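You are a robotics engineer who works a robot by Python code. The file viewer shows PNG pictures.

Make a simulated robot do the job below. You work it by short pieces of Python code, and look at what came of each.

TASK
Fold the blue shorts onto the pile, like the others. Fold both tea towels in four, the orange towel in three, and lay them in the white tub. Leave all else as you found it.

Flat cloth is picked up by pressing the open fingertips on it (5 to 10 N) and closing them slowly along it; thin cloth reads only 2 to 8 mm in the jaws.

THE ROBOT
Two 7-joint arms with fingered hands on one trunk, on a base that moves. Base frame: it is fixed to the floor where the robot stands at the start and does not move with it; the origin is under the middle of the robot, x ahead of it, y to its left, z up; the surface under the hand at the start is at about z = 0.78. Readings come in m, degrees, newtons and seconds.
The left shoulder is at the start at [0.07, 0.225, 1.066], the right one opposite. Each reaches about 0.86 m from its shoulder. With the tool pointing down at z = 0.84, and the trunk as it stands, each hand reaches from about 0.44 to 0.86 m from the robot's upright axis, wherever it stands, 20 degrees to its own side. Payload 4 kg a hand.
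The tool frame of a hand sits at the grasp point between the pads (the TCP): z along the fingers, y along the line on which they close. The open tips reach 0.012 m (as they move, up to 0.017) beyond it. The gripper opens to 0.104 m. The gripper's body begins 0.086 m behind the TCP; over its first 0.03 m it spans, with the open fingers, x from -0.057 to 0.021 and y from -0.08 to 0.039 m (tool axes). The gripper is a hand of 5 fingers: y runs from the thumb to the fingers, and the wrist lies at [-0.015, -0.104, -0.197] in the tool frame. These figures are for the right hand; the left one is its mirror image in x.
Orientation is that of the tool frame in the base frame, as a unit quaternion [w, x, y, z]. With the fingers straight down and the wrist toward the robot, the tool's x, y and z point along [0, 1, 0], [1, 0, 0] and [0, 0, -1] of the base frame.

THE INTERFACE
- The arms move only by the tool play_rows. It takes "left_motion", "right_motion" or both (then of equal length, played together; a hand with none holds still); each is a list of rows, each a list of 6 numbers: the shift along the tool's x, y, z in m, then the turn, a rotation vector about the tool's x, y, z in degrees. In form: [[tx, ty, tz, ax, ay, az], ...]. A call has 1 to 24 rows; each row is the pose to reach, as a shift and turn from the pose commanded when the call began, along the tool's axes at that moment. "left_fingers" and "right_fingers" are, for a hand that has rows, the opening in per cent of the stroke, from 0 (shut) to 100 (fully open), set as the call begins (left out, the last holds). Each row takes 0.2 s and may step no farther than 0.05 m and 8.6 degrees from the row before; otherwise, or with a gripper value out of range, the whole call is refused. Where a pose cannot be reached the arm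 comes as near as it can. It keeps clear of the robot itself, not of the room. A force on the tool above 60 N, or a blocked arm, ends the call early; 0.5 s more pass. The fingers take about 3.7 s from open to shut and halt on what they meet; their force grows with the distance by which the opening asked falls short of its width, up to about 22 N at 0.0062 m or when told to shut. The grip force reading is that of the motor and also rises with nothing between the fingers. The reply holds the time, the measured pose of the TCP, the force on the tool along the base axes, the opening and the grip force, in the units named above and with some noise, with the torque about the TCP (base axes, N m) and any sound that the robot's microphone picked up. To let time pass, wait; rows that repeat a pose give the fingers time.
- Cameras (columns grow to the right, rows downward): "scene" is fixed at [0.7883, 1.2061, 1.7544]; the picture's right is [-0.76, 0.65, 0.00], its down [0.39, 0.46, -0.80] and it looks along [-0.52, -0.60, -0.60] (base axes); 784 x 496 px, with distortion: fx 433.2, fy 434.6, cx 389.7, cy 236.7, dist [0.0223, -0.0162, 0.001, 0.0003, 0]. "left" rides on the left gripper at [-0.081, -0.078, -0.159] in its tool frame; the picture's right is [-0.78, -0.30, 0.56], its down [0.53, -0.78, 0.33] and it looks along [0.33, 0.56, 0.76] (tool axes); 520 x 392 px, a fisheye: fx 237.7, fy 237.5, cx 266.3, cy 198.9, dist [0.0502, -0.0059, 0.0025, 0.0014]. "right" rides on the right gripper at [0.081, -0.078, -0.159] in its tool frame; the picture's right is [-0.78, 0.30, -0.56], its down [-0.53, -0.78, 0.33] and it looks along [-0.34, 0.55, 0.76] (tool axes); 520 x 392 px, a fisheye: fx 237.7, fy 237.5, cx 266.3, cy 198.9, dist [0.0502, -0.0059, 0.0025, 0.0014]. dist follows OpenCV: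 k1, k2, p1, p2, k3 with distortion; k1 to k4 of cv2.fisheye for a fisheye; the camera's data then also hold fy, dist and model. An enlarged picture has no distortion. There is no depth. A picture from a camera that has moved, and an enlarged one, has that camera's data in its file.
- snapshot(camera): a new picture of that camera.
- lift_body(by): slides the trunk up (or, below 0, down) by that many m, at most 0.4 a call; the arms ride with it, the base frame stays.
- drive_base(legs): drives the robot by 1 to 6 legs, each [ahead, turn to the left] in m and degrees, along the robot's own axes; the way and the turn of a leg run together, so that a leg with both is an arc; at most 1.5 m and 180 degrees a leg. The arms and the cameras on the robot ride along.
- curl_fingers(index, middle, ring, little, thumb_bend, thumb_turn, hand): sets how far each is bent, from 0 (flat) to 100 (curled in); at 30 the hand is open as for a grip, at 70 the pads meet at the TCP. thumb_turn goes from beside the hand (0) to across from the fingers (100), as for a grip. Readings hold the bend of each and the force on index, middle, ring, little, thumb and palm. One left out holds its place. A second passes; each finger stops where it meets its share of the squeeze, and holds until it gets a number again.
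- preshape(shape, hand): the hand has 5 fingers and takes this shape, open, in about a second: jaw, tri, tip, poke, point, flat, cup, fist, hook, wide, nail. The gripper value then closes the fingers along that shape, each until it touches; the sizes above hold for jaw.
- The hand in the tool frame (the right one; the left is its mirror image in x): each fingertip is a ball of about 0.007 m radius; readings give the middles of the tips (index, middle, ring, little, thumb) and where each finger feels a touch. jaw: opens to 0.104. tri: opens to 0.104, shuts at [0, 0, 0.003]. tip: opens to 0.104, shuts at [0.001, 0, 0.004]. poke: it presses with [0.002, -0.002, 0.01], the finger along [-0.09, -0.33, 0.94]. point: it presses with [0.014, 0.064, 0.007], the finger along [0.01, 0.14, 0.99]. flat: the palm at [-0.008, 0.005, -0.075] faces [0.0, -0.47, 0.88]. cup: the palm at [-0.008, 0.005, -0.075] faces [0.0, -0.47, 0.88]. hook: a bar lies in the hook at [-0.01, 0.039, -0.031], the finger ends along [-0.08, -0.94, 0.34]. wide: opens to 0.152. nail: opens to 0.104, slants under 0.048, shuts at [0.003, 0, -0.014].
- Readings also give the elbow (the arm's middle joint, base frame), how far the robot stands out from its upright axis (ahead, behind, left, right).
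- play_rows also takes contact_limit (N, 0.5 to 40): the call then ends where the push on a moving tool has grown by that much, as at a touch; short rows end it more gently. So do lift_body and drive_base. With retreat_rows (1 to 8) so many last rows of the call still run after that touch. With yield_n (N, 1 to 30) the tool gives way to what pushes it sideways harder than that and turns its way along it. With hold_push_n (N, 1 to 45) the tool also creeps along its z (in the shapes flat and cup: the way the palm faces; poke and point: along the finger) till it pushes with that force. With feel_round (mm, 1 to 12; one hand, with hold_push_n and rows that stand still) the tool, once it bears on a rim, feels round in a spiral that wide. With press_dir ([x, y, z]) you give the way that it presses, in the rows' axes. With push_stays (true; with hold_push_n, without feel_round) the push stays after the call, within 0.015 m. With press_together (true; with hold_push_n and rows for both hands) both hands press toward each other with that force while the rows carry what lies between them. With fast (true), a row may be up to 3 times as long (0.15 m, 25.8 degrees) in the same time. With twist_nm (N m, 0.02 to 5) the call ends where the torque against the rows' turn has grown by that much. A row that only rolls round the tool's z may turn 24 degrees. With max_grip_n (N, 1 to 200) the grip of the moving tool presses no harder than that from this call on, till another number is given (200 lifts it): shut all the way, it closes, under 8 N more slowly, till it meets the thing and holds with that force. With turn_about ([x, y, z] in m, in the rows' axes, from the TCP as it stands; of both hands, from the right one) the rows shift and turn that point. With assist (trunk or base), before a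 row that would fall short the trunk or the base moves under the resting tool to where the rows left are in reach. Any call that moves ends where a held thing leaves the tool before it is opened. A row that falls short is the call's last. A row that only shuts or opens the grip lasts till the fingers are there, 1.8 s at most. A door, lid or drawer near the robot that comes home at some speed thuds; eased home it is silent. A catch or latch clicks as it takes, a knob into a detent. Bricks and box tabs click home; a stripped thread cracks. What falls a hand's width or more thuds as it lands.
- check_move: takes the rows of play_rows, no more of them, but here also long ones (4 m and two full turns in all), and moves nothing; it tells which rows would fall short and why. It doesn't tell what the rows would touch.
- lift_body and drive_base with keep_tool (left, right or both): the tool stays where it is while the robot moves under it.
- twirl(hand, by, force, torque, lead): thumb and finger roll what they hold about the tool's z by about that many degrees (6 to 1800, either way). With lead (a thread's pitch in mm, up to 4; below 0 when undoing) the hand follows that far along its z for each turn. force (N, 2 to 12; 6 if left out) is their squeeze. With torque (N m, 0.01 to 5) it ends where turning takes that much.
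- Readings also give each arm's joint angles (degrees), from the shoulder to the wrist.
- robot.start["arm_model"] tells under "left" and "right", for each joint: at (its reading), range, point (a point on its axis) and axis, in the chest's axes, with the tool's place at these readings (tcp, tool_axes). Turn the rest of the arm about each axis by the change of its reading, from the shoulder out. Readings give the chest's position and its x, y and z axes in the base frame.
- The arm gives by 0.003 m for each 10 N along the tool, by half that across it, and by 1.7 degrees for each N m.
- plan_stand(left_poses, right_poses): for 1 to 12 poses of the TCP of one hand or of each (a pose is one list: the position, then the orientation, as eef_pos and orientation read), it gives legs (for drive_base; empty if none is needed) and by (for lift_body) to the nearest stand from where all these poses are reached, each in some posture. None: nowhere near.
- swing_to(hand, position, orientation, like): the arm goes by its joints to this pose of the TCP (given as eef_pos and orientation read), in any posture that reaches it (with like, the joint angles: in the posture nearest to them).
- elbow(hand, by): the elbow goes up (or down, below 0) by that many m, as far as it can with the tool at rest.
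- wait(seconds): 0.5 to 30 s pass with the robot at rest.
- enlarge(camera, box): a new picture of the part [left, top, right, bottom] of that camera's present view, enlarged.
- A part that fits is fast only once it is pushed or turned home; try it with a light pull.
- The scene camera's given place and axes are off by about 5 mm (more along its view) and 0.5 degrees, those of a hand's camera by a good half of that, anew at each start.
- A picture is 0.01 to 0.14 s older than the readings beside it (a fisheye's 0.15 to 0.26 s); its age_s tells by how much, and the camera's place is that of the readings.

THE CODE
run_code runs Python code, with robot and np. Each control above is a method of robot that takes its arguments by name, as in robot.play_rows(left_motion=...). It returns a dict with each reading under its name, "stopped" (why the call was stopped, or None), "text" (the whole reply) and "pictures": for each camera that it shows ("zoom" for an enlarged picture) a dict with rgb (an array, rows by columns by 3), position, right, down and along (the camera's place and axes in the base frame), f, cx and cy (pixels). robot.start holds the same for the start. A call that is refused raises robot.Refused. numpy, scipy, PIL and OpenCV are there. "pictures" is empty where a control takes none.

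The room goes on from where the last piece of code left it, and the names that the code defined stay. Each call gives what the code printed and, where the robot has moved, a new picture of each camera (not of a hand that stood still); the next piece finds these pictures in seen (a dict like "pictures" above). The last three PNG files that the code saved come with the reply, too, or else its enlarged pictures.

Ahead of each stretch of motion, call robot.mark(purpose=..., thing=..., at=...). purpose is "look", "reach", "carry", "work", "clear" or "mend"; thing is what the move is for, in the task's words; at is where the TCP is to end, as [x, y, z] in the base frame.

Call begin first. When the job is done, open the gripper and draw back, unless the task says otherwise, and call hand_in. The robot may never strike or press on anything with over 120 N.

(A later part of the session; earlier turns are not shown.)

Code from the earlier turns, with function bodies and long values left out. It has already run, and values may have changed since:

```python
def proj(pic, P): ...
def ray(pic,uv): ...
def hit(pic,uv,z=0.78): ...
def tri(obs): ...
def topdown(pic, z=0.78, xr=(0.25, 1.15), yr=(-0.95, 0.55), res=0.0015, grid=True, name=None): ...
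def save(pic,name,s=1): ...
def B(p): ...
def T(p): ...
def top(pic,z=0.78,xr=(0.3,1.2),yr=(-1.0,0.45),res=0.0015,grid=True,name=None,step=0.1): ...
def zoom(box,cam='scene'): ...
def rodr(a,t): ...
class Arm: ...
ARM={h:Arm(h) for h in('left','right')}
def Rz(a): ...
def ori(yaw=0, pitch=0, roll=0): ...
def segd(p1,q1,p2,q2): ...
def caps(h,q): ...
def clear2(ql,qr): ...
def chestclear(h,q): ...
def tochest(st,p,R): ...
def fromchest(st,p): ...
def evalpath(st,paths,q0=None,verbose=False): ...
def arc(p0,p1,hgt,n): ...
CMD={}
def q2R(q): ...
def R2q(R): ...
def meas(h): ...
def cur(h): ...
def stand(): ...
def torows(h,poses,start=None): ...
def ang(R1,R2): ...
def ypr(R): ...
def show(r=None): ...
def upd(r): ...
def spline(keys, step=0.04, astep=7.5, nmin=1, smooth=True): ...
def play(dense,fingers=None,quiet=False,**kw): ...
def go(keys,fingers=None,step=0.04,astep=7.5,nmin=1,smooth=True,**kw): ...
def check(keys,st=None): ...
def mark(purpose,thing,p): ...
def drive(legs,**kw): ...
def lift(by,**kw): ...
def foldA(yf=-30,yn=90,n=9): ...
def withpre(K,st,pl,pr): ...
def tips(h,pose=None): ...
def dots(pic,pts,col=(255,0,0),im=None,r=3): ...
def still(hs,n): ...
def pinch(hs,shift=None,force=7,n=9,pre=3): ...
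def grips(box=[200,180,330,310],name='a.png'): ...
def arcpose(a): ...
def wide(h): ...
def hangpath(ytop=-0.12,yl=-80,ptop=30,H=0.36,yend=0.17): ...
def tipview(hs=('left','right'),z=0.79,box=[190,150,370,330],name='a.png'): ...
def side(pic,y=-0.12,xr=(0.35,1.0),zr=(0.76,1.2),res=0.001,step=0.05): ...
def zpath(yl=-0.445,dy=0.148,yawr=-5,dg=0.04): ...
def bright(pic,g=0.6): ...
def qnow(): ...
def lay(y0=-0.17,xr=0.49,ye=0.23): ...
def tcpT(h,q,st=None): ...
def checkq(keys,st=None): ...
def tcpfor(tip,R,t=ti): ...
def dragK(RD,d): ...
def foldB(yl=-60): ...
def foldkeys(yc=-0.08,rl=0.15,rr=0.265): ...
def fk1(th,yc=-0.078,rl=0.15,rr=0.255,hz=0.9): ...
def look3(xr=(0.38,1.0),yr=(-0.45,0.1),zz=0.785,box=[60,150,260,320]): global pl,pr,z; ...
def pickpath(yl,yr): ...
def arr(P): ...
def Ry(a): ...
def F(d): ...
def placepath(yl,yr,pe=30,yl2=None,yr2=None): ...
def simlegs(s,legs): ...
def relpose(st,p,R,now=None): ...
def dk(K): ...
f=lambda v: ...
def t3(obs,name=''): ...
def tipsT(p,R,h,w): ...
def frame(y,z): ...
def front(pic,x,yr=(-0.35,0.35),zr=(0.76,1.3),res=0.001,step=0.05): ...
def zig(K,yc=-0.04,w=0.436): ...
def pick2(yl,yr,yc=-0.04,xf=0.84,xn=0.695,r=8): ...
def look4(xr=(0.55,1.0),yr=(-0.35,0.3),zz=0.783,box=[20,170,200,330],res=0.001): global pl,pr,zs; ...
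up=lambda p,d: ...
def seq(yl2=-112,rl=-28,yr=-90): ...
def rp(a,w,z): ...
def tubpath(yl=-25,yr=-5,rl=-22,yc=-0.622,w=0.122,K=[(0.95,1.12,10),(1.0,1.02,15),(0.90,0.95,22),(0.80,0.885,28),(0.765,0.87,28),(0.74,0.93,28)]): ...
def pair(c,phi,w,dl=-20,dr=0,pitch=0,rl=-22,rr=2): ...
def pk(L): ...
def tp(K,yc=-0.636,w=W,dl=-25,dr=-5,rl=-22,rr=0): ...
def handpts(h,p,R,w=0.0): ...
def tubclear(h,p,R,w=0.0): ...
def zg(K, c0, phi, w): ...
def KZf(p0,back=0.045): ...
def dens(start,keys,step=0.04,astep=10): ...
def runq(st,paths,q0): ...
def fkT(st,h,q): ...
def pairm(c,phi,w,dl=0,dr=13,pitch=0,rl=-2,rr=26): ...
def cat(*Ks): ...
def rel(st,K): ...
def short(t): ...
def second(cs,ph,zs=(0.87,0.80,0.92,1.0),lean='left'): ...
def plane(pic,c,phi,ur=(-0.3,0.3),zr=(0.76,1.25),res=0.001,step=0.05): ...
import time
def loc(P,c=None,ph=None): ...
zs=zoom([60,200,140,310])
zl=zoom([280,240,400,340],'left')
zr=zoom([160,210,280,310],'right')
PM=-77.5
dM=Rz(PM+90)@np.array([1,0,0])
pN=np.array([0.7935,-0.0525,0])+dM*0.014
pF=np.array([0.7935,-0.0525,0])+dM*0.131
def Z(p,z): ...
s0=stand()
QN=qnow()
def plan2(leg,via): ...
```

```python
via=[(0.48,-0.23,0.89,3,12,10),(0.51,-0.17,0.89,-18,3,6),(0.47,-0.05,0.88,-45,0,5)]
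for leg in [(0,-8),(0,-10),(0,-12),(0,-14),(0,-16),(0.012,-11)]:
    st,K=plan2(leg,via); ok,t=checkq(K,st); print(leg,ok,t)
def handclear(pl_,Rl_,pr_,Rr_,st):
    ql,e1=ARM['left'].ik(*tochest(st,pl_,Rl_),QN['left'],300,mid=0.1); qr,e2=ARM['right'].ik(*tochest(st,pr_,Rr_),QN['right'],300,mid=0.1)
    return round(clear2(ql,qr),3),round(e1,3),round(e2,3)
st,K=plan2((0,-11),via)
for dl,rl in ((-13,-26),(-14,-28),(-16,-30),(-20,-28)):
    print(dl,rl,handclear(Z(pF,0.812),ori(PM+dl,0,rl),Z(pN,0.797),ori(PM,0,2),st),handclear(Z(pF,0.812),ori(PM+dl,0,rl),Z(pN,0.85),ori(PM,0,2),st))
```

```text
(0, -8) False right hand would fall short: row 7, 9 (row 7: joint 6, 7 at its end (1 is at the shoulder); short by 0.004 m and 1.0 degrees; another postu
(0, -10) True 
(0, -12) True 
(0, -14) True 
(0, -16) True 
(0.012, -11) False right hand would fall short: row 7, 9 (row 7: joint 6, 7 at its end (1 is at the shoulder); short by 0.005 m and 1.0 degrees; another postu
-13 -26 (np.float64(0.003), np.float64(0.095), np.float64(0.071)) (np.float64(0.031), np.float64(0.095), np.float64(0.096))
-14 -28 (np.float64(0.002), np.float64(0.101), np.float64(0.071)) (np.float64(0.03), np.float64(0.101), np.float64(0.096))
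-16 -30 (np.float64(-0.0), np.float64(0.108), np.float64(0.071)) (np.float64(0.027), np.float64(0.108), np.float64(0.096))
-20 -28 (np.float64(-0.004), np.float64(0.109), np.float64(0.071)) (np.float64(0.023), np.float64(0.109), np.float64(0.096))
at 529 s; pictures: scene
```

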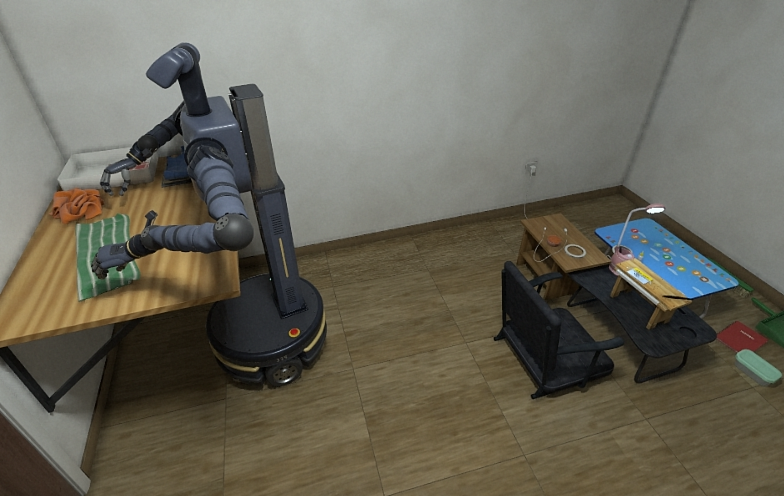

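```python
mark('reach','green tea towel',Z(pF,0.80))
drive([(0,-13.5)])
s0=stand(); st,K=plan2((0,0),via); print(checkq(K))
K1={'left':K['left'][:2]+[(Z(pF,0.835),ori(PM,0,0))],'right':[K['right'][0],K['right'][1],(K['right'][1][0]*0.7+K['right'][5][0]*0.3,ori(s0[2]-26,2,6))]}
D=spline(K1,0.035,7.5); ok,t=checkq(D); print(len(D['left']),ok,t)
if ok:
    play(D,fingers={'left':40,'right':40})
    look4((0.65,1.12),(-0.35,0.3),box=[60,190,150,310])
```

```text
left p [0.8237 0.0981 0.8733] ypr [-13.6  22.  -18.1] F [ 3.3  1.  -1.6] w 0.0184 gf 0.0 ff [0.1, 0.1, 0.0, 0.1, 0.0, 0.0] q [-50, 86, 19, 140, 5, -27, 89] elb [0.5  0.45 1.1 ]
right p [ 0.7686 -0.3824  0.8738] ypr [ 0.7 22.1 15.7] F [ 1.9 -0.7  0.3] w 0.0184 gf 0.1 ff [0.0, 0.0, 0.0, 0.1, 0.0, 0.1] q [-39, 74, 13, 143, 16, -34, 69] elb [ 0.36 -0.64  1.05]
stand [ 0.384 -0.1   -5.426  1.128] t 530.0
(True, '')
10 True 
left p [ 0.9226 -0.0236  0.8352] ypr [-77.5   0.1   0. ] F [1.  1.4 1.3] w 0.0425 gf 0.0 ff [0.0, 0.1, 0.0, 0.0, 0.0, 0.1] q [-66, 147, 36, 98, -26, 21, 118] elb [0.75 0.26 1.23]
right p [ 0.8677 -0.2805  0.8876] ypr [-31.3   2.3   5.9] F [ 0.3 -0.6  1.7] w 0.0415 gf 0.0 ff [0.1, 0.0, 0.1, 0.1, 0.0, 0.1] q [43, 27, -47, 124, 15, -115, 77] elb [ 0.63 -0.49  0.92]
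stand [ 0.384 -0.1   -5.408  1.128] t 532.8
at 533 s; pictures: scene, right, left, c.png, a.png
```

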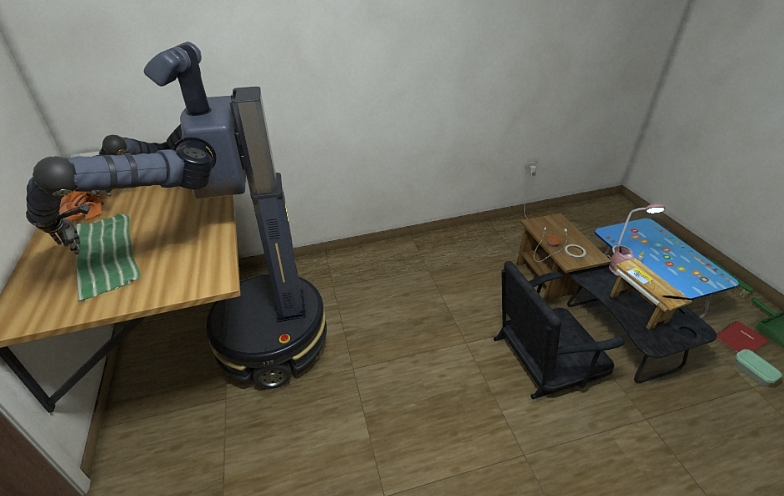

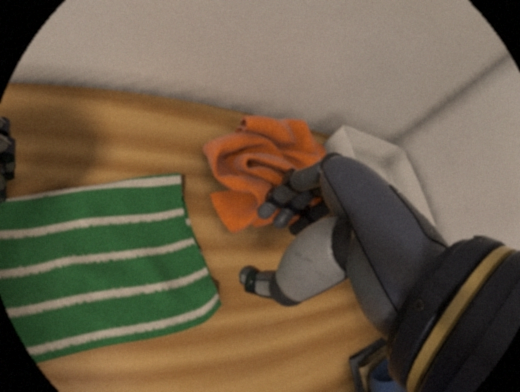

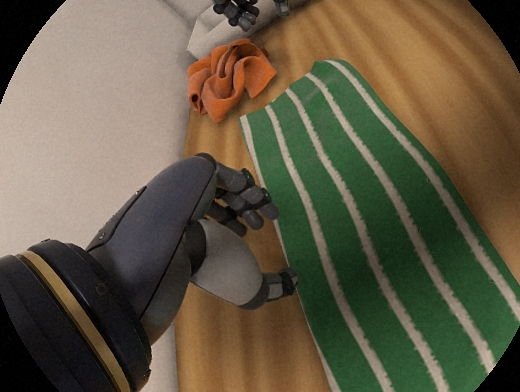

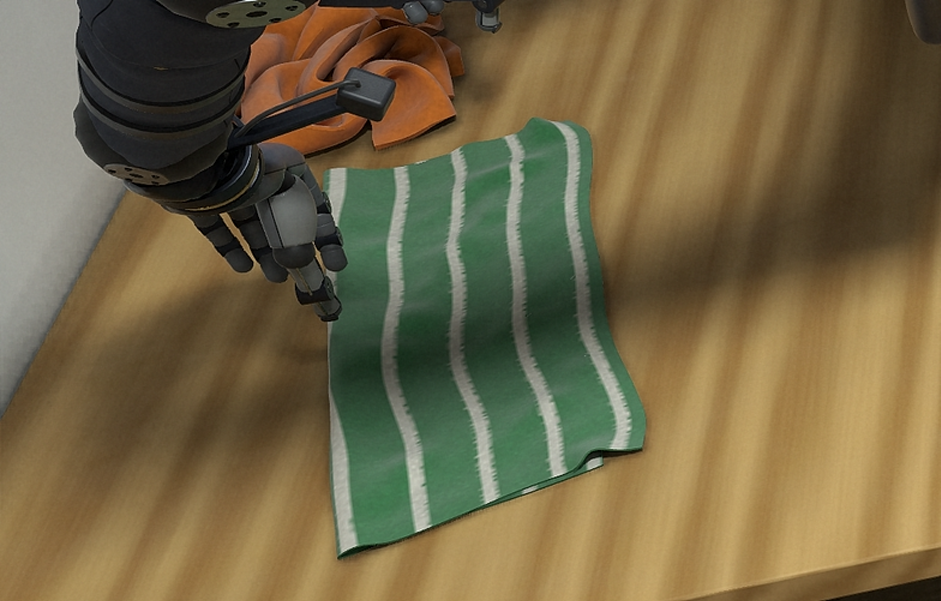

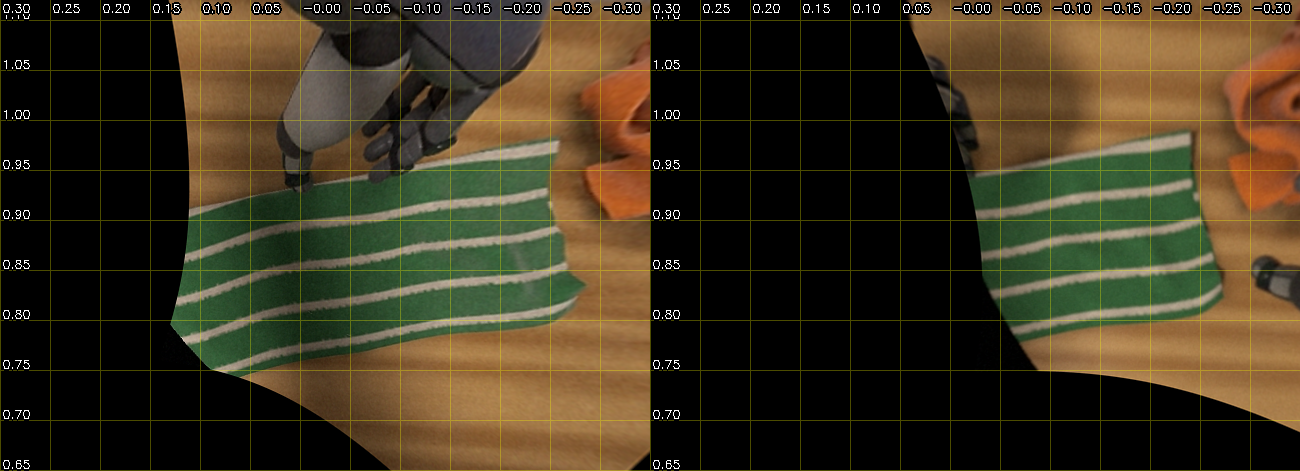

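```python
QN=qnow(); s0=stand()
st,K=plan2((0,0),via)
KP={h:K[h][3:] for h in K}
print(checkq(KP))
Wg=0.118
cM=(pN+pF)/2
def lifts(c1=(0.93,-0.10),ph1=25):
    return [pair(Z(cM,0.90),PM,Wg,-14,0,0,-28,2),pair(Z(cM,1.0),PM+6,Wg,-15,0,0,-27,2),pair(Z(cM+np.array([0.02,-0.01,0]),1.08),PM+25,Wg,-17,0,5,-25,2),pair(Z(cM+np.array([0.05,-0.02,0]),1.12),PM+55,Wg,-20,-2,12,-23,1),pair((c1[0],c1[1],1.12),s0[2]+ph1-15,Wg,-25,-5,18,-22,0)]
KL=pk(lifts())
stT=(s0[0],s0[1],-30.6,s0[3])
KT=tp([(0.985,1.13,20),(1.018,1.0,26),(0.915,0.98,28),(0.825,0.92,28),(0.795,0.87,22)],w=Wg)
KK=cat({h:KP[h][:5] for h in KP},KL,rel(stT,KT))
print(checkq(KK))
r=check(KK)
```

```text
(False, 'left hand would fall short: row 1, 2, 3, 4, 5, 6, 7 (row 1: joint 1, 2 at its end (1 is at the shoulder); short by 0.034 m and 0.0 degrees')
(False, 'left hand would fall short: row 1, 2, 3, 4, 5, 6, 7, 10, 11, 12, 13, 14, 15 (row 1: joint 1, 2 at its end (1 is at the shoulder); short by')
left hand would fall short : row 1, 2, 3, 4, 5, 6, 7, 10, 11, 12, 13, 14, 15 (row 1: joint 1, 2 at its end (1 is at the shoulder); short by 0.034 m and 0.0 degrees; the last pose is in reach with the trunk moved by -0.15 m; with assist the robot looks for a place from which the rows are in reach)
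at 533 s; pictures: scene
```

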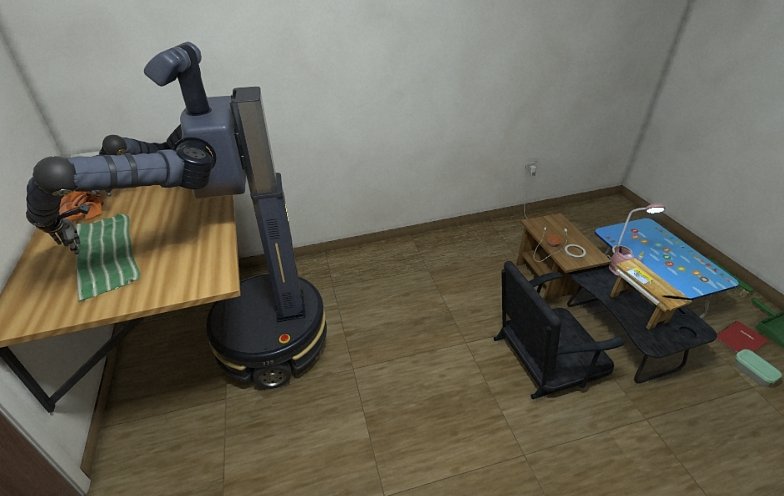

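```python
hh=s0[2]
def S(a,b,z,st=None):
    st=st or stand(); return np.array([st[0],st[1],0])+Rz(st[2])@np.array([a,b,z])
KB_={'left':[(S(0.52,0.16,0.88),ori(hh-45,8,-6)),(S(0.46,0.22,0.885),ori(hh-20,16,-13)),(S(0.42,0.25,0.87),ori(hh-10,24,-18))]}
D=spline(KB_,0.04,7.5); QN=qnow()
print(F(evalpath(s0,D,verbose=True)))
ok,t=checkq(D); print(ok,t)
if ok:
    mark('mend','green tea towel',KB_['left'][-1][0])
    play(D)
```

```text
0 left [-61. 146.  32. 102. -18.  16. 117.] 0.0002 [0.74 0.27 1.25]
1 left [-57. 145.  28. 105.  -6.  11. 111.] 0.0 [0.73 0.28 1.26]
2 left [-54. 143.  25. 109.   2.   7. 108.] 0.0002 [0.72 0.29 1.27]
3 left [-52. 139.  24. 112.   9.   2. 104.] 0.0002 [0.71 0.31 1.27]
4 left [-52. 132.  24. 118.  15.  -4.  99.] 0.0001 [0.69 0.34 1.25]
5 left [-50. 122.  24. 124.  18. -11.  94.] 0.0002 [0.65 0.38 1.23]
6 left [-48. 112.  22. 130.  17. -18.  92.] 0.0 [0.61 0.41 1.2 ]
7 left [-43. 100.  15. 135.   9. -21.  93.] 0.0001 [0.56 0.44 1.16]
8 left [-44.  76.  17. 138.  21. -23.  65.] 0.0001 [0.47 0.44 1.06]
{'err': 0.0002, 'arms': 9.0, 'chest': 0.118, 'margin': 1.0, 'elb_y': 0.27, 'elb_z': 1.06}
True 
left p [0.8261 0.1095 0.8701] ypr [-15.   24.3 -18.2] F [ 2.6 -0.1 -1.3] w 0.0425 gf 0.0 ff [0.0, 0.0, 0.1, 0.1, 0.1, 0.0] q [-21, 101, -19, 138, -34, -27, 134] elb [0.54 0.44 1.18]
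right p [ 0.8668 -0.2804  0.8869] ypr [-31.2   2.2   5.9] F [-0.2 -0.3  1.9] w 0.0415 gf 0.1 ff [0.0, 0.0, 0.0, 0.0, 0.0, 0.0] q [43, 27, -47, 124, 15, -115, 77] elb [ 0.63 -0.49  0.92]
stand [ 0.384 -0.1   -5.413  1.128] t 535.1
at 535 s; pictures: scene, left
```

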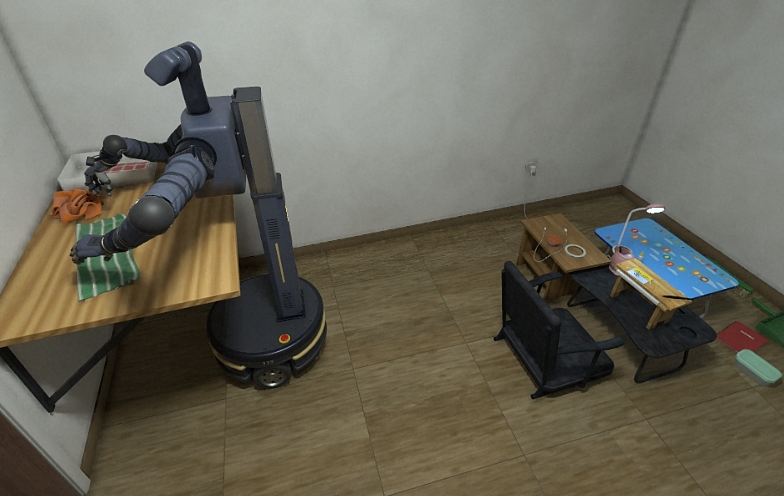

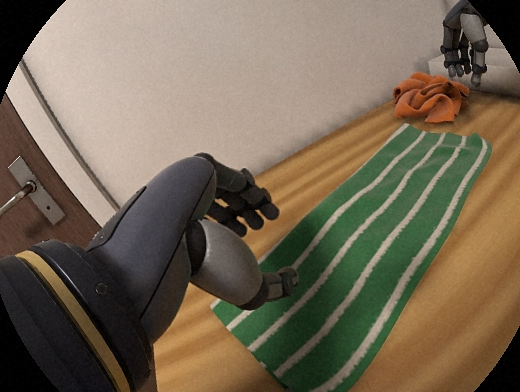

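```python
r=upd(robot.elbow(hand='left',by=-0.2)); show(r); print(r['text'][:300])
```

```text
left p [0.826  0.1097 0.8702] ypr [-15.1  24.1 -18.1] F [1.3 1.1 0.4] w 0.0425 gf 0.1 ff [0.0, 0.0, 0.0, 0.0, 0.0, 0.0] q [68, 93, -101, 138, -12, -22, 105] elb [0.5  0.45 1.12]
right p [ 0.8673 -0.2801  0.8879] ypr [-31.2   2.4   6. ] F [-0.3 -0.2  1.9] w 0.0415 gf 0.0 ff [0.2, 0.0, 0.0, 0.0, 0.0, 0.1] q [43, 27, -47, 124, 16, -115, 77] elb [ 0.63 -0.49  0.92]
stand [ 0.384 -0.1   -5.406  1.128] t 538.1
clock: 538.1
left_eef_pos: [0.807, -0.2077, 0.8702]
left_orientation: [0.253, 0.879, 0.401, -0.046]
left_wrist_force: [1.6, 0.5, 0.4]
left_moment: [-0.05, 0.21, 0.01]
left_grip_width: 0.0425
left_finger_force: 0.1
left_shape: jaw
left_bend: [54.0, 54.0, 54.0, 54.0, 52.0, 100.0]
left_finger forces: [
at 538 s; pictures: scene
```

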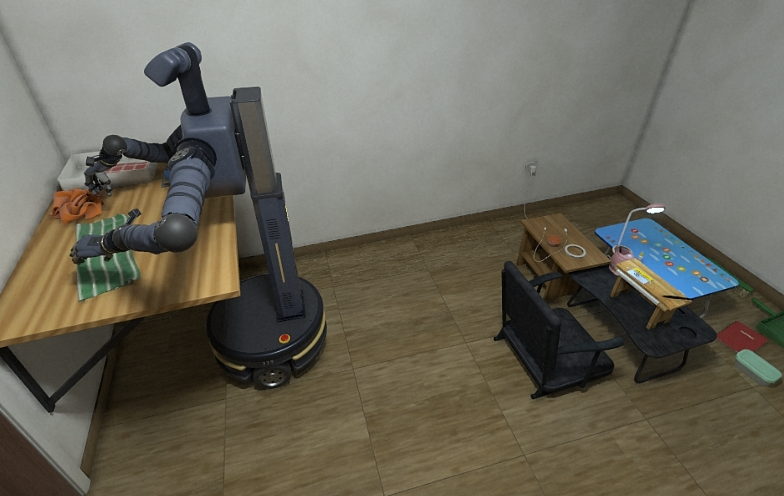

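```python
QN=qnow(); s0=stand(); hh=s0[2]
pr_now=cur('right')
Kin={'left':[(S(0.48,0.20,0.875),ori(hh-25,14,-11)),(S(0.53,0.13,0.86),ori(hh-52,5,-4)),(Z(pF,0.825),ori(PM,0,0)),(Z(pF,0.80),ori(PM,0,0))]}
D=spline(Kin,0.035,7.5); n=len(D['left']); print(n,F(evalpath(s0,D,verbose=True)))
KP={'left':[(Z(pF,0.812),ori(PM-14,0,-28))]*4,'right':[pr_now,(S(0.47,-0.05,0.88),ori(hh-45,0,5)),(Z(pN,0.85),ori(PM,0,2)),(Z(pN,0.797),ori(PM,0,2))]}
KK=cat({'left':D['left'],'right':[pr_now]*n},KP,KL,rel(stT,{h:KT[h][1::3] for h in KT}))
print(len(KK['left'])); r=check(KK)
```

```text
0 left [ 64.  86. -89. 134.  22. -23.  74.] 0.0001 [0.54 0.44 1.11]
1 left [ 66.  78. -85. 129.  45. -29.  51.] 0.0001 [0.58 0.43 1.09]
2 left [ 67.  72. -82. 124.  58. -34.  37.] 0.0001 [0.62 0.41 1.08]
3 left [ 67.  65. -79. 118.  66. -38.  24.] 0.0 [0.65 0.39 1.07]
4 left [ 67.  58. -76. 112.  73. -43.  13.] 0.0 [0.68 0.37 1.06]
5 left [ 66.  53. -74. 108.  78. -48.   3.] 0.0 [0.69 0.35 1.05]
6 left [ 65.  51. -72. 104.  82. -52.  -7.] 0.0 [0.7  0.34 1.04]
7 left [ 63.  48. -70. 101.  85. -55. -17.] 0.0 [0.71 0.33 1.03]
8 left [ 61.  46. -68.  98.  87. -59. -26.] 0.0 [0.71 0.32 1.02]
9 left [ 57.  44. -67.  96.  85. -58. -31.] 0.0 [0.71 0.31 1.  ]
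10 {'err': 0.0001, 'arms': 9.0, 'chest': 0.134, 'margin': 10.0, 'elb_y': 0.31, 'elb_z': 1.0}
21
every row is in reach :
at 538 s; pictures: scene
```

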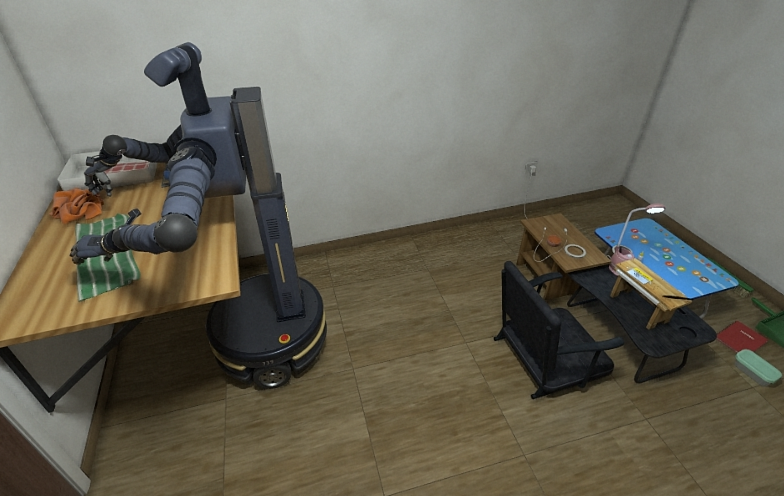

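```python
mark('reach','green tea towel',Z(pF,0.80))
r=play(D)
if not r['stopped'] and np.linalg.norm(meas('left')[0]-Z(pF,0.80))<0.004:
    pinch(['left'],force=7); CMD.clear()
    zs=zoom([60,190,150,310]); save(zs,'c.png',1.2)
```

```text
left p [ 0.9229 -0.0243  0.8009] ypr [-77.4  -0.1   0.1] F [ 0.8 -1.   0.4] w 0.0425 gf 0.0 ff [0.0, 0.0, 0.0, 0.1, 0.1, 0.0] q [82, 46, -102, 96, 102, -40, -32] elb [0.73 0.32 1.09]
right p [ 0.8669 -0.2803  0.887 ] ypr [-31.2   2.3   5.9] F [-1.  -0.3  1.6] w 0.0415 gf 0.2 ff [0.0, 0.1, 0.1, 0.1, 0.0, 0.0] q [43, 27, -47, 124, 16, -115, 77] elb [ 0.63 -0.49  0.92]
stand [ 0.384 -0.1   -5.406  1.127] t 541.4
left p [ 0.9228 -0.0242  0.7936] ypr [-77.4  -0.    0.1] F [0.9 1.2 3.8] w 0.0425 gf 0.1 ff [0.0, 0.0, 0.0, 0.0, 0.1, 0.0] q [81, 46, -102, 95, 102, -39, -32] elb [0.74 0.32 1.09]
right p [ 0.8669 -0.2804  0.8872] ypr [-31.2   2.3   5.9] F [-1.  -0.2  1.6] w 0.0415 gf 0.0 ff [0.1, 0.0, 0.1, 0.0, 0.0, 0.1] q [43, 27, -47, 124, 16, -115, 77] elb [ 0.63 -0.49  0.92]
stand [ 0.384 -0.1   -5.406  1.127] t 542.2
left p [ 0.9226 -0.0251  0.7946] ypr [-77.4   0.1   0.1] F [-0.5 -1.4  7.1] w 0.0 gf 21.6 ff [0.0, 0.0, 0.0, 0.0, 0.1, 0.0] q [81, 46, -102, 95, 102, -39, -32] elb [0.74 0.32 1.08]
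right p [ 0.8664 -0.2806  0.8874] ypr [-31.2   2.4   6. ] F [-1.  -0.3  1.7] w 0.0415 gf 0.0 ff [0.0, 0.1, 0.0, 0.1, 0.1, 0.0] q [43, 27, -47, 124, 16, -115, 77] elb [ 0.63 -0.49  0.92]
stand [ 0.383 -0.1   -5.406  1.127] t 546.3
at 546 s; pictures: scene, left, c.png
```

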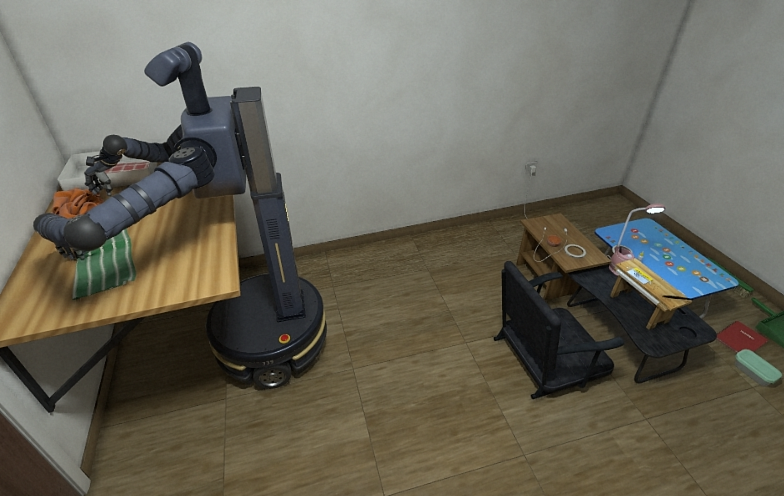

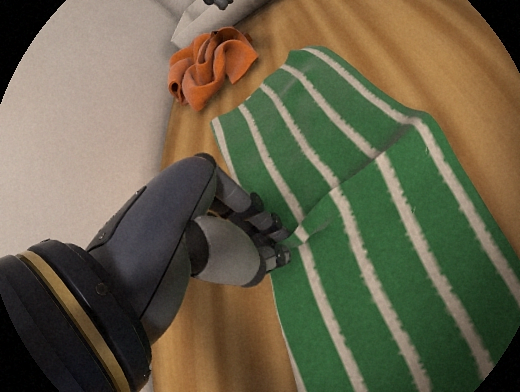

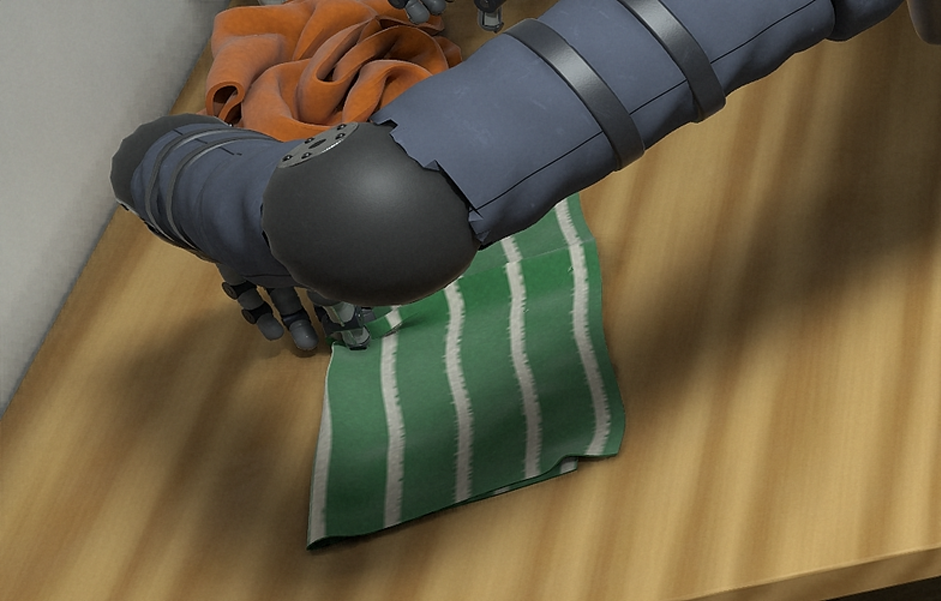

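```python
pl=robot.snapshot(camera='left')['pictures']['left']
save(np.hstack([top(pl,0.785,(0.65,1.12),(-0.35,0.3),0.001,step=0.05),top(zs,0.785,(0.65,1.12),(-0.35,0.3),0.001,step=0.05)]),'b.png')
pF=Z(meas('left')[0],0)
K={'left':[(Z(pF,0.806),ori(PM-5,0,-9)),(Z(pF,0.812),ori(PM-14,0,-28)),(Z(pF,0.812),ori(PM-14,0,-28))],
   'right':[(S(0.485,-0.11,0.885),ori(hh-35,1,6)),(S(0.46,-0.03,0.87),ori(hh-50,0,4)),(Z(pN,0.84),ori(PM,0,2))]}
D=spline(K,0.03,6); n=len(D['left'])
KK=cat(D,{'left':[K['left'][-1]],'right':[(Z(pN,0.797),ori(PM,0,2))]},KL,rel(stT,{h:KT[h][1::3] for h in KT}))
ok,t=checkq(KK); print(n,ok,t)
if ok:
    mark('reach','green tea towel',Z(pN,0.80))
    play(D)
    look4((0.65,1.12),(-0.35,0.3),zz=0.785,box=[60,190,150,310])
```

```text
10 True 
left p [ 0.9222 -0.0245  0.8091] ypr [-91.7  -0.1 -28. ] F [ 0.6 -3.   1.2] w 0.0 gf 21.7 ff [0.0, 0.0, 0.1, 0.0, 0.1, 0.0] q [77, 30, -94, 59, 131, -78, -58] elb [0.78 0.23 1.06]
right p [ 0.8091 -0.0494  0.8405] ypr [-77.8  -0.2   1.5] F [ 0.7 -0.9 -0.2] w 0.0415 gf 0.0 ff [0.1, 0.0, 0.1, 0.0, 0.1, 0.1] q [85, -15, -101, 81, 78, -115, 168] elb [ 0.75 -0.26  1.1 ]
stand [ 0.384 -0.1   -5.408  1.126] t 549.4
at 549 s; pictures: scene, right, left, b.png, c.png, a.png
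```

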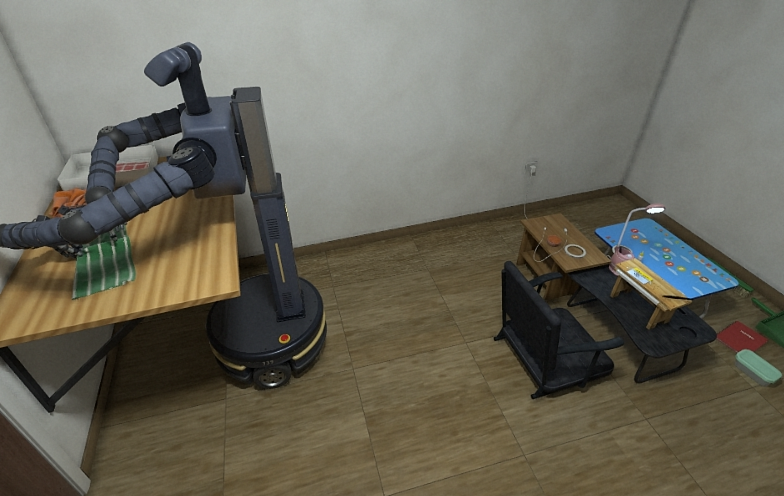

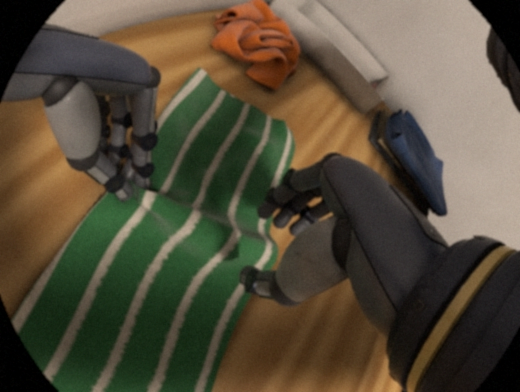

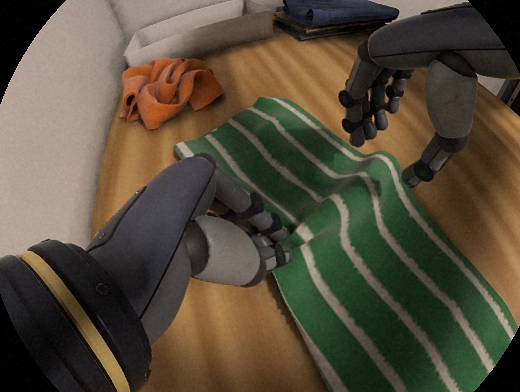

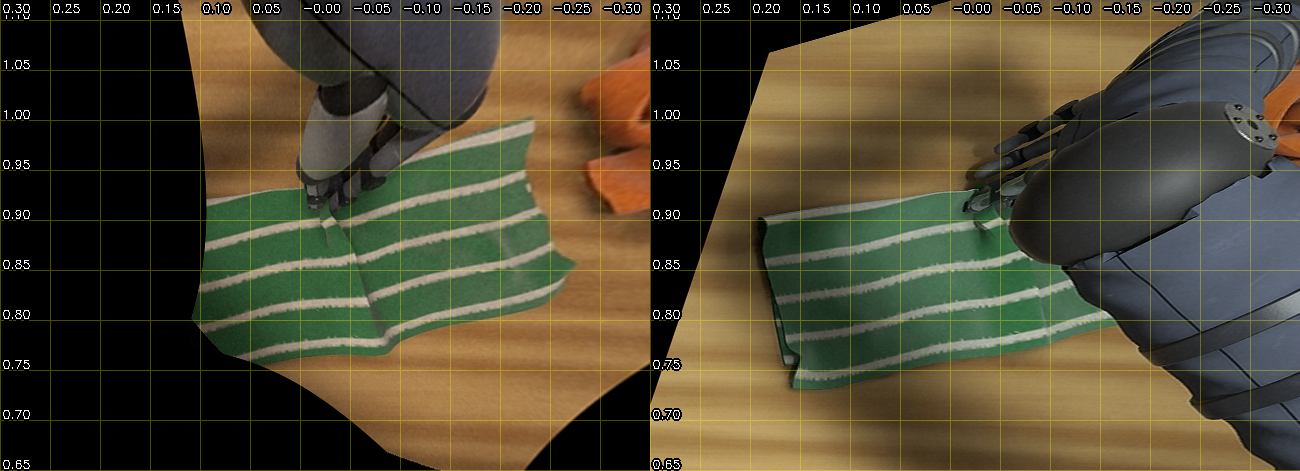

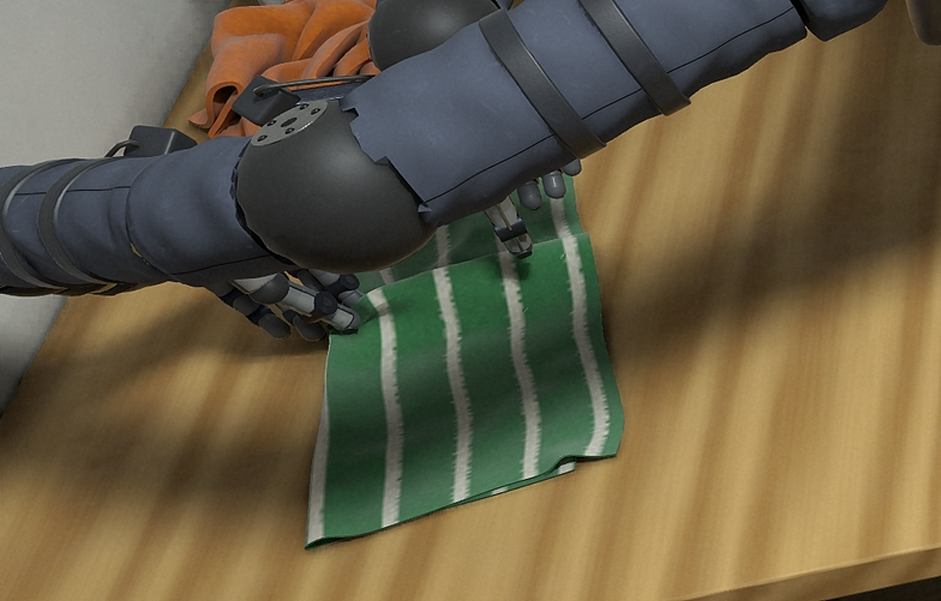

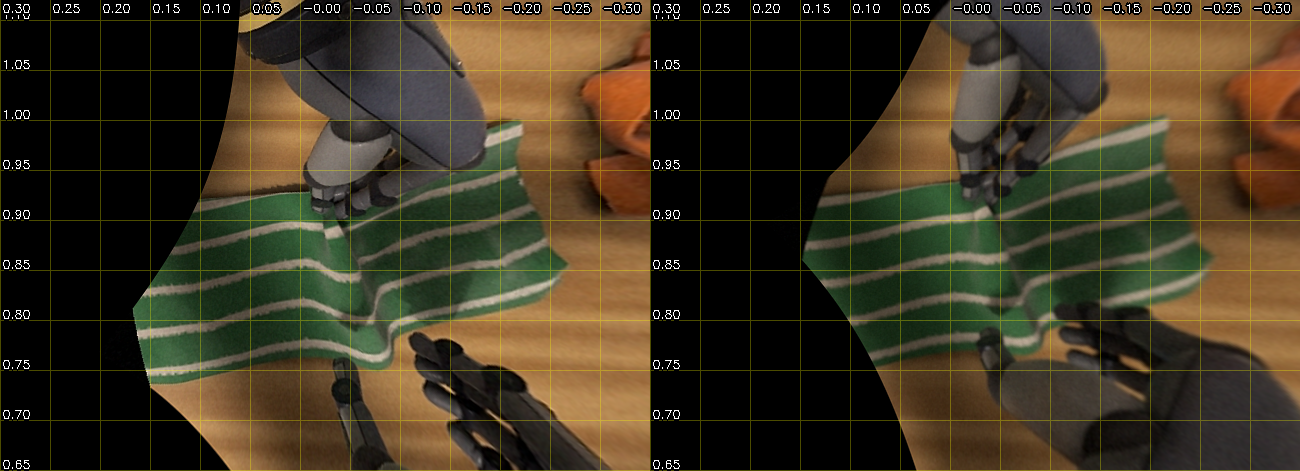

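```python
pN=np.array([0.811,-0.052,0])
K={'right':[(Z(pN,0.815),ori(-75,0,2)),(Z(pN,0.80),ori(-75,0,2))]}
D=spline(K,0.02,6); ok,t=checkq(D); print(ok,t)
if ok:
    r=play(D)
    if not r['stopped']:
        pinch(['right'],force=7); CMD.clear()
        save(zoom([180,140,380,320],'right'),'a.png',1.3)
```

```text
True 
left p [ 0.9223 -0.0242  0.809 ] ypr [-91.7  -0.1 -28. ] F [-0.3 -3.8  0.1] w 0.0 gf 22.3 ff [0.0, 0.0, 0.1, 0.0, 0.1, 0.0] q [76, 29, -94, 58, 131, -78, -58] elb [0.78 0.23 1.06]
right p [ 0.8124 -0.0519  0.8003] ypr [-75.4  -0.3   1.4] F [-0.6 -0.4  1.4] w 0.0415 gf 0.0 ff [0.1, 0.1, 0.0, 0.0, 0.1, 0.0] q [78, -14, -102, 79, 69, -114, 165] elb [ 0.75 -0.26  1.06]
stand [ 0.384 -0.1   -5.406  1.128] t 550.4
left p [ 0.9222 -0.0244  0.8091] ypr [-91.7  -0.1 -28. ] F [-0.3 -3.7  0.1] w 0.0 gf 21.8 ff [0.0, 0.0, 0.0, 0.0, 0.0, 0.0] q [76, 29, -94, 58, 131, -78, -58] elb [0.78 0.23 1.06]
right p [ 0.8129 -0.0518  0.7963] ypr [-75.4  -0.3   1.5] F [-1.  -0.7  1.4] w 0.0415 gf 0.0 ff [0.0, 0.0, 0.0, 0.1, 0.0, 0.0] q [78, -14, -102, 79, 69, -114, 164] elb [ 0.75 -0.26  1.06]
stand [ 0.384 -0.1   -5.406  1.128] t 551.3
left p [ 0.9218 -0.0245  0.8094] ypr [-91.7  -0.1 -28. ] F [-0.4 -3.7  0.1] w 0.0 gf 22.6 ff [0.0, 0.1, 0.0, 0.0, 0.0, 0.0] q [76, 29, -94, 58, 131, -78, -58] elb [0.78 0.23 1.06]
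right p [ 0.813  -0.0517  0.7952] ypr [-75.4  -0.3   1.6] F [-0.7 -1.2  7. ] w 0.0 gf 22.2 ff [0.0, 0.1, 0.0, 0.1, 0.0, 0.0] q [78, -14, -102, 79, 69, -114, 164] elb [ 0.75 -0.26  1.06]
stand [ 0.383 -0.1   -5.408  1.128] t 555.5
at 556 s; pictures: scene, right, a.png
```

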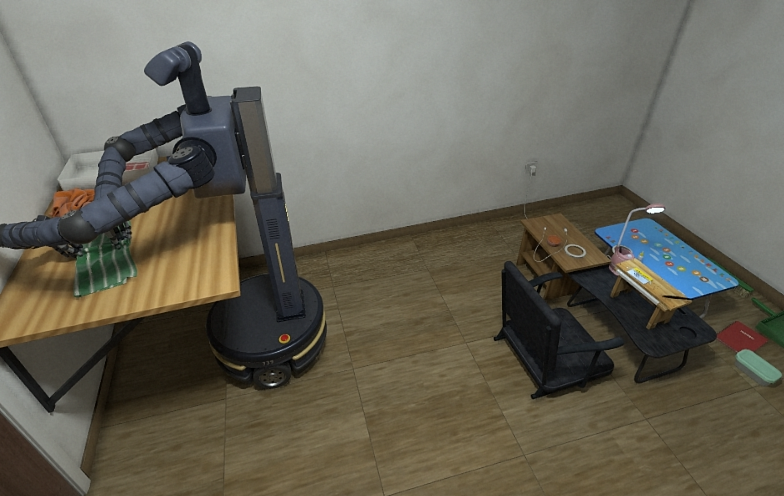

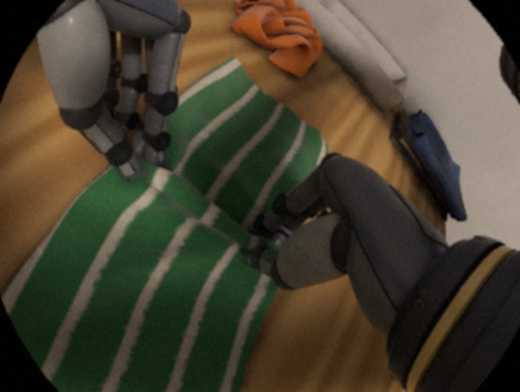

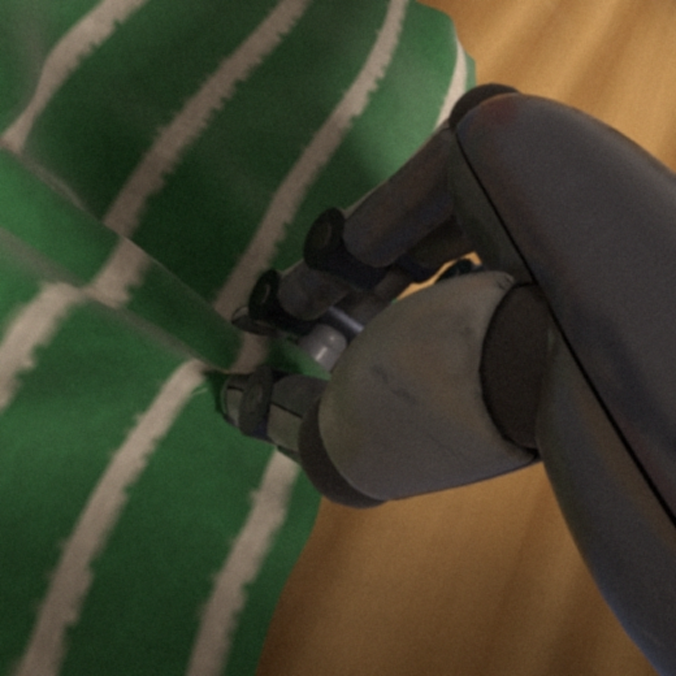

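```python
QN=qnow(); s0=stand(); hh=s0[2]
a,b=meas('left')[0],meas('right')[0]; cM=(a+b)/2; Wg=0.113; PM2=-76
KL=pk([pair(Z(cM,0.83),PM2,Wg,-15.5,0.5,0,-28,2),pair(Z(cM,0.90),PM2,Wg,-15.5,1,0,-28,2),pair(Z(cM+np.array([0.005,-0.005,0]),1.0),PM2+5,Wg,-16,1,0,-28,2),pair(Z(cM+np.array([0.025,-0.015,0]),1.075),PM2+22,Wg,-18,0,5,-27,2),pair(Z(cM+np.array([0.06,-0.02,0]),1.115),PM2+50,Wg,-21,-2,12,-26,1),pair((0.96,-0.06,1.125),hh+8,Wg,-25,-5,18,-25,0)])
D=spline(KL,0.035,7.5); n=len(D['left']); print(n,F(evalpath(s0,D)), 'now',clear2(QN['left'],QN['right']))
stT=(s0[0],s0[1],-30.6,s0[3])
KT=tp([(0.985,1.13,20),(1.018,1.0,26),(0.915,0.98,28),(0.825,0.92,28),(0.795,0.87,22)],w=Wg,rl=-25)
print(rel(stT,KT)['left'][0][0])
ok,t=checkq(cat(D,rel(stT,KT))); print(ok,t)
if ok:
    mark('work','green tea towel',KL['right'][-1][0])
    play(D)
    zs=zoom([20,110,160,290]); save(zs,'c.png',1.2)
```

```text
16 {'err': 0.0002, 'arms': 0.008, 'chest': 0.013, 'margin': 4.0, 'elb_y': -0.42, 'elb_z': 1.04} now 0.011988157414383343
[ 1.1319 -0.2778  1.13  ]
True 
left p [ 0.9585 -0.0033  1.1241] ypr [-22.1  18.  -25. ] F [ 1.4  1.1 -2.5] w 0.0 gf 22.2 ff [0.0, 0.0, 0.0, 0.0, 0.1, 0.0] q [118, 61, -101, 110, 95, -39, 42] elb [0.66 0.38 1.21]
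right p [ 0.9616 -0.1163  1.1226] ypr [-2.4 18.2 -0.2] F [-0.9 -1.9  0.1] w 0.0 gf 21.5 ff [0.0, 0.0, 0.0, 0.0, 0.0, 0.1] q [120, 14, -98, 99, 64, -78, 86] elb [ 0.71 -0.42  1.29]
stand [ 0.384 -0.1   -5.406  1.127] t 559.8
at 560 s; pictures: scene, right, left, c.png
```

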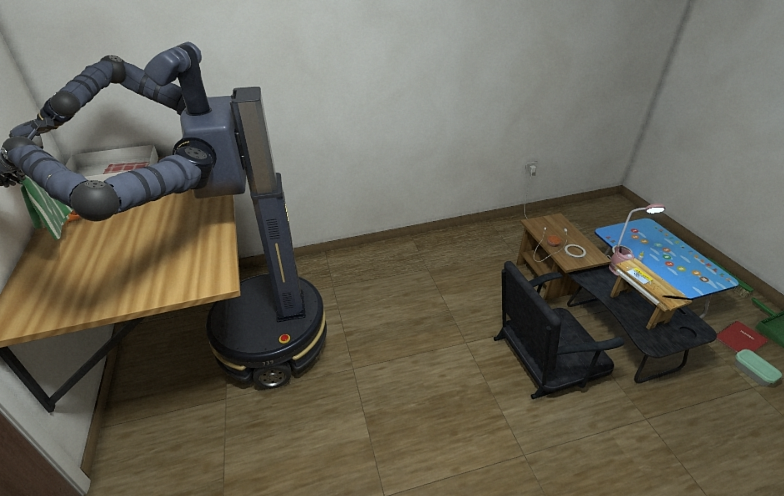

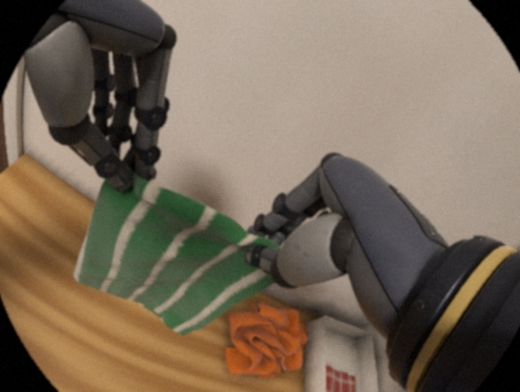

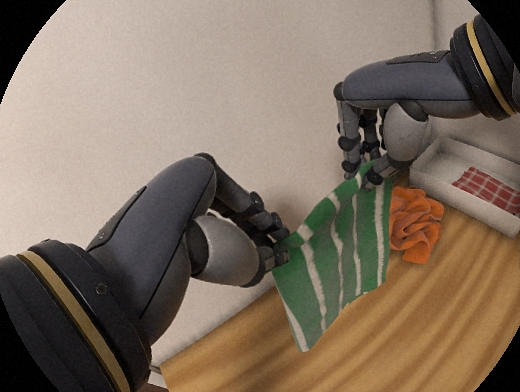

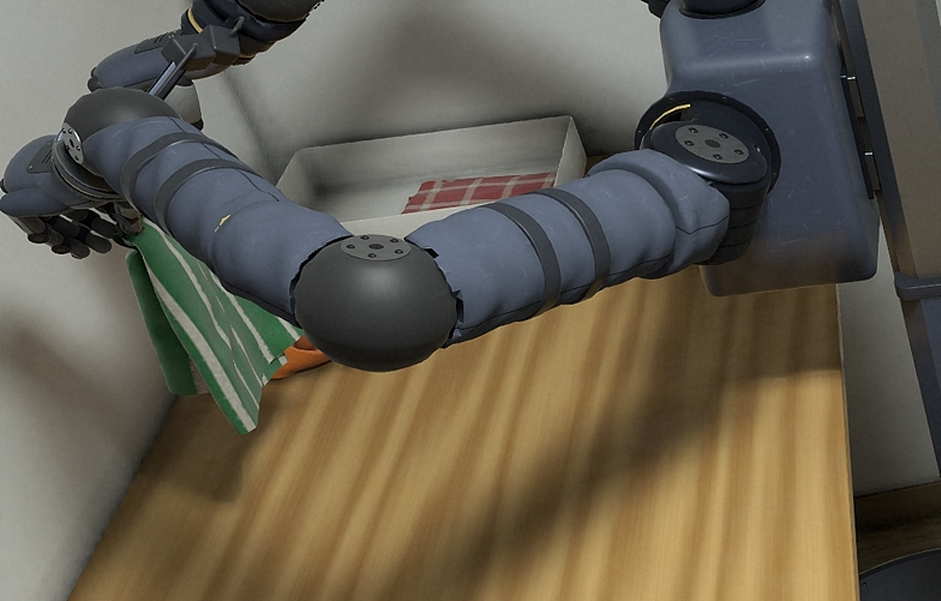

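```python
time.sleep(2)
zs=zoom([10,170,100,250]); zl=zoom([250,150,420,370],'left'); zr=zoom([50,160,300,350],'right')
save(zs,'c.png',1.2); save(zl,'a.png',1.5); save(zr,'b.png',1.5)
```

```text
at 561 s; pictures: c.png, a.png, b.png
```

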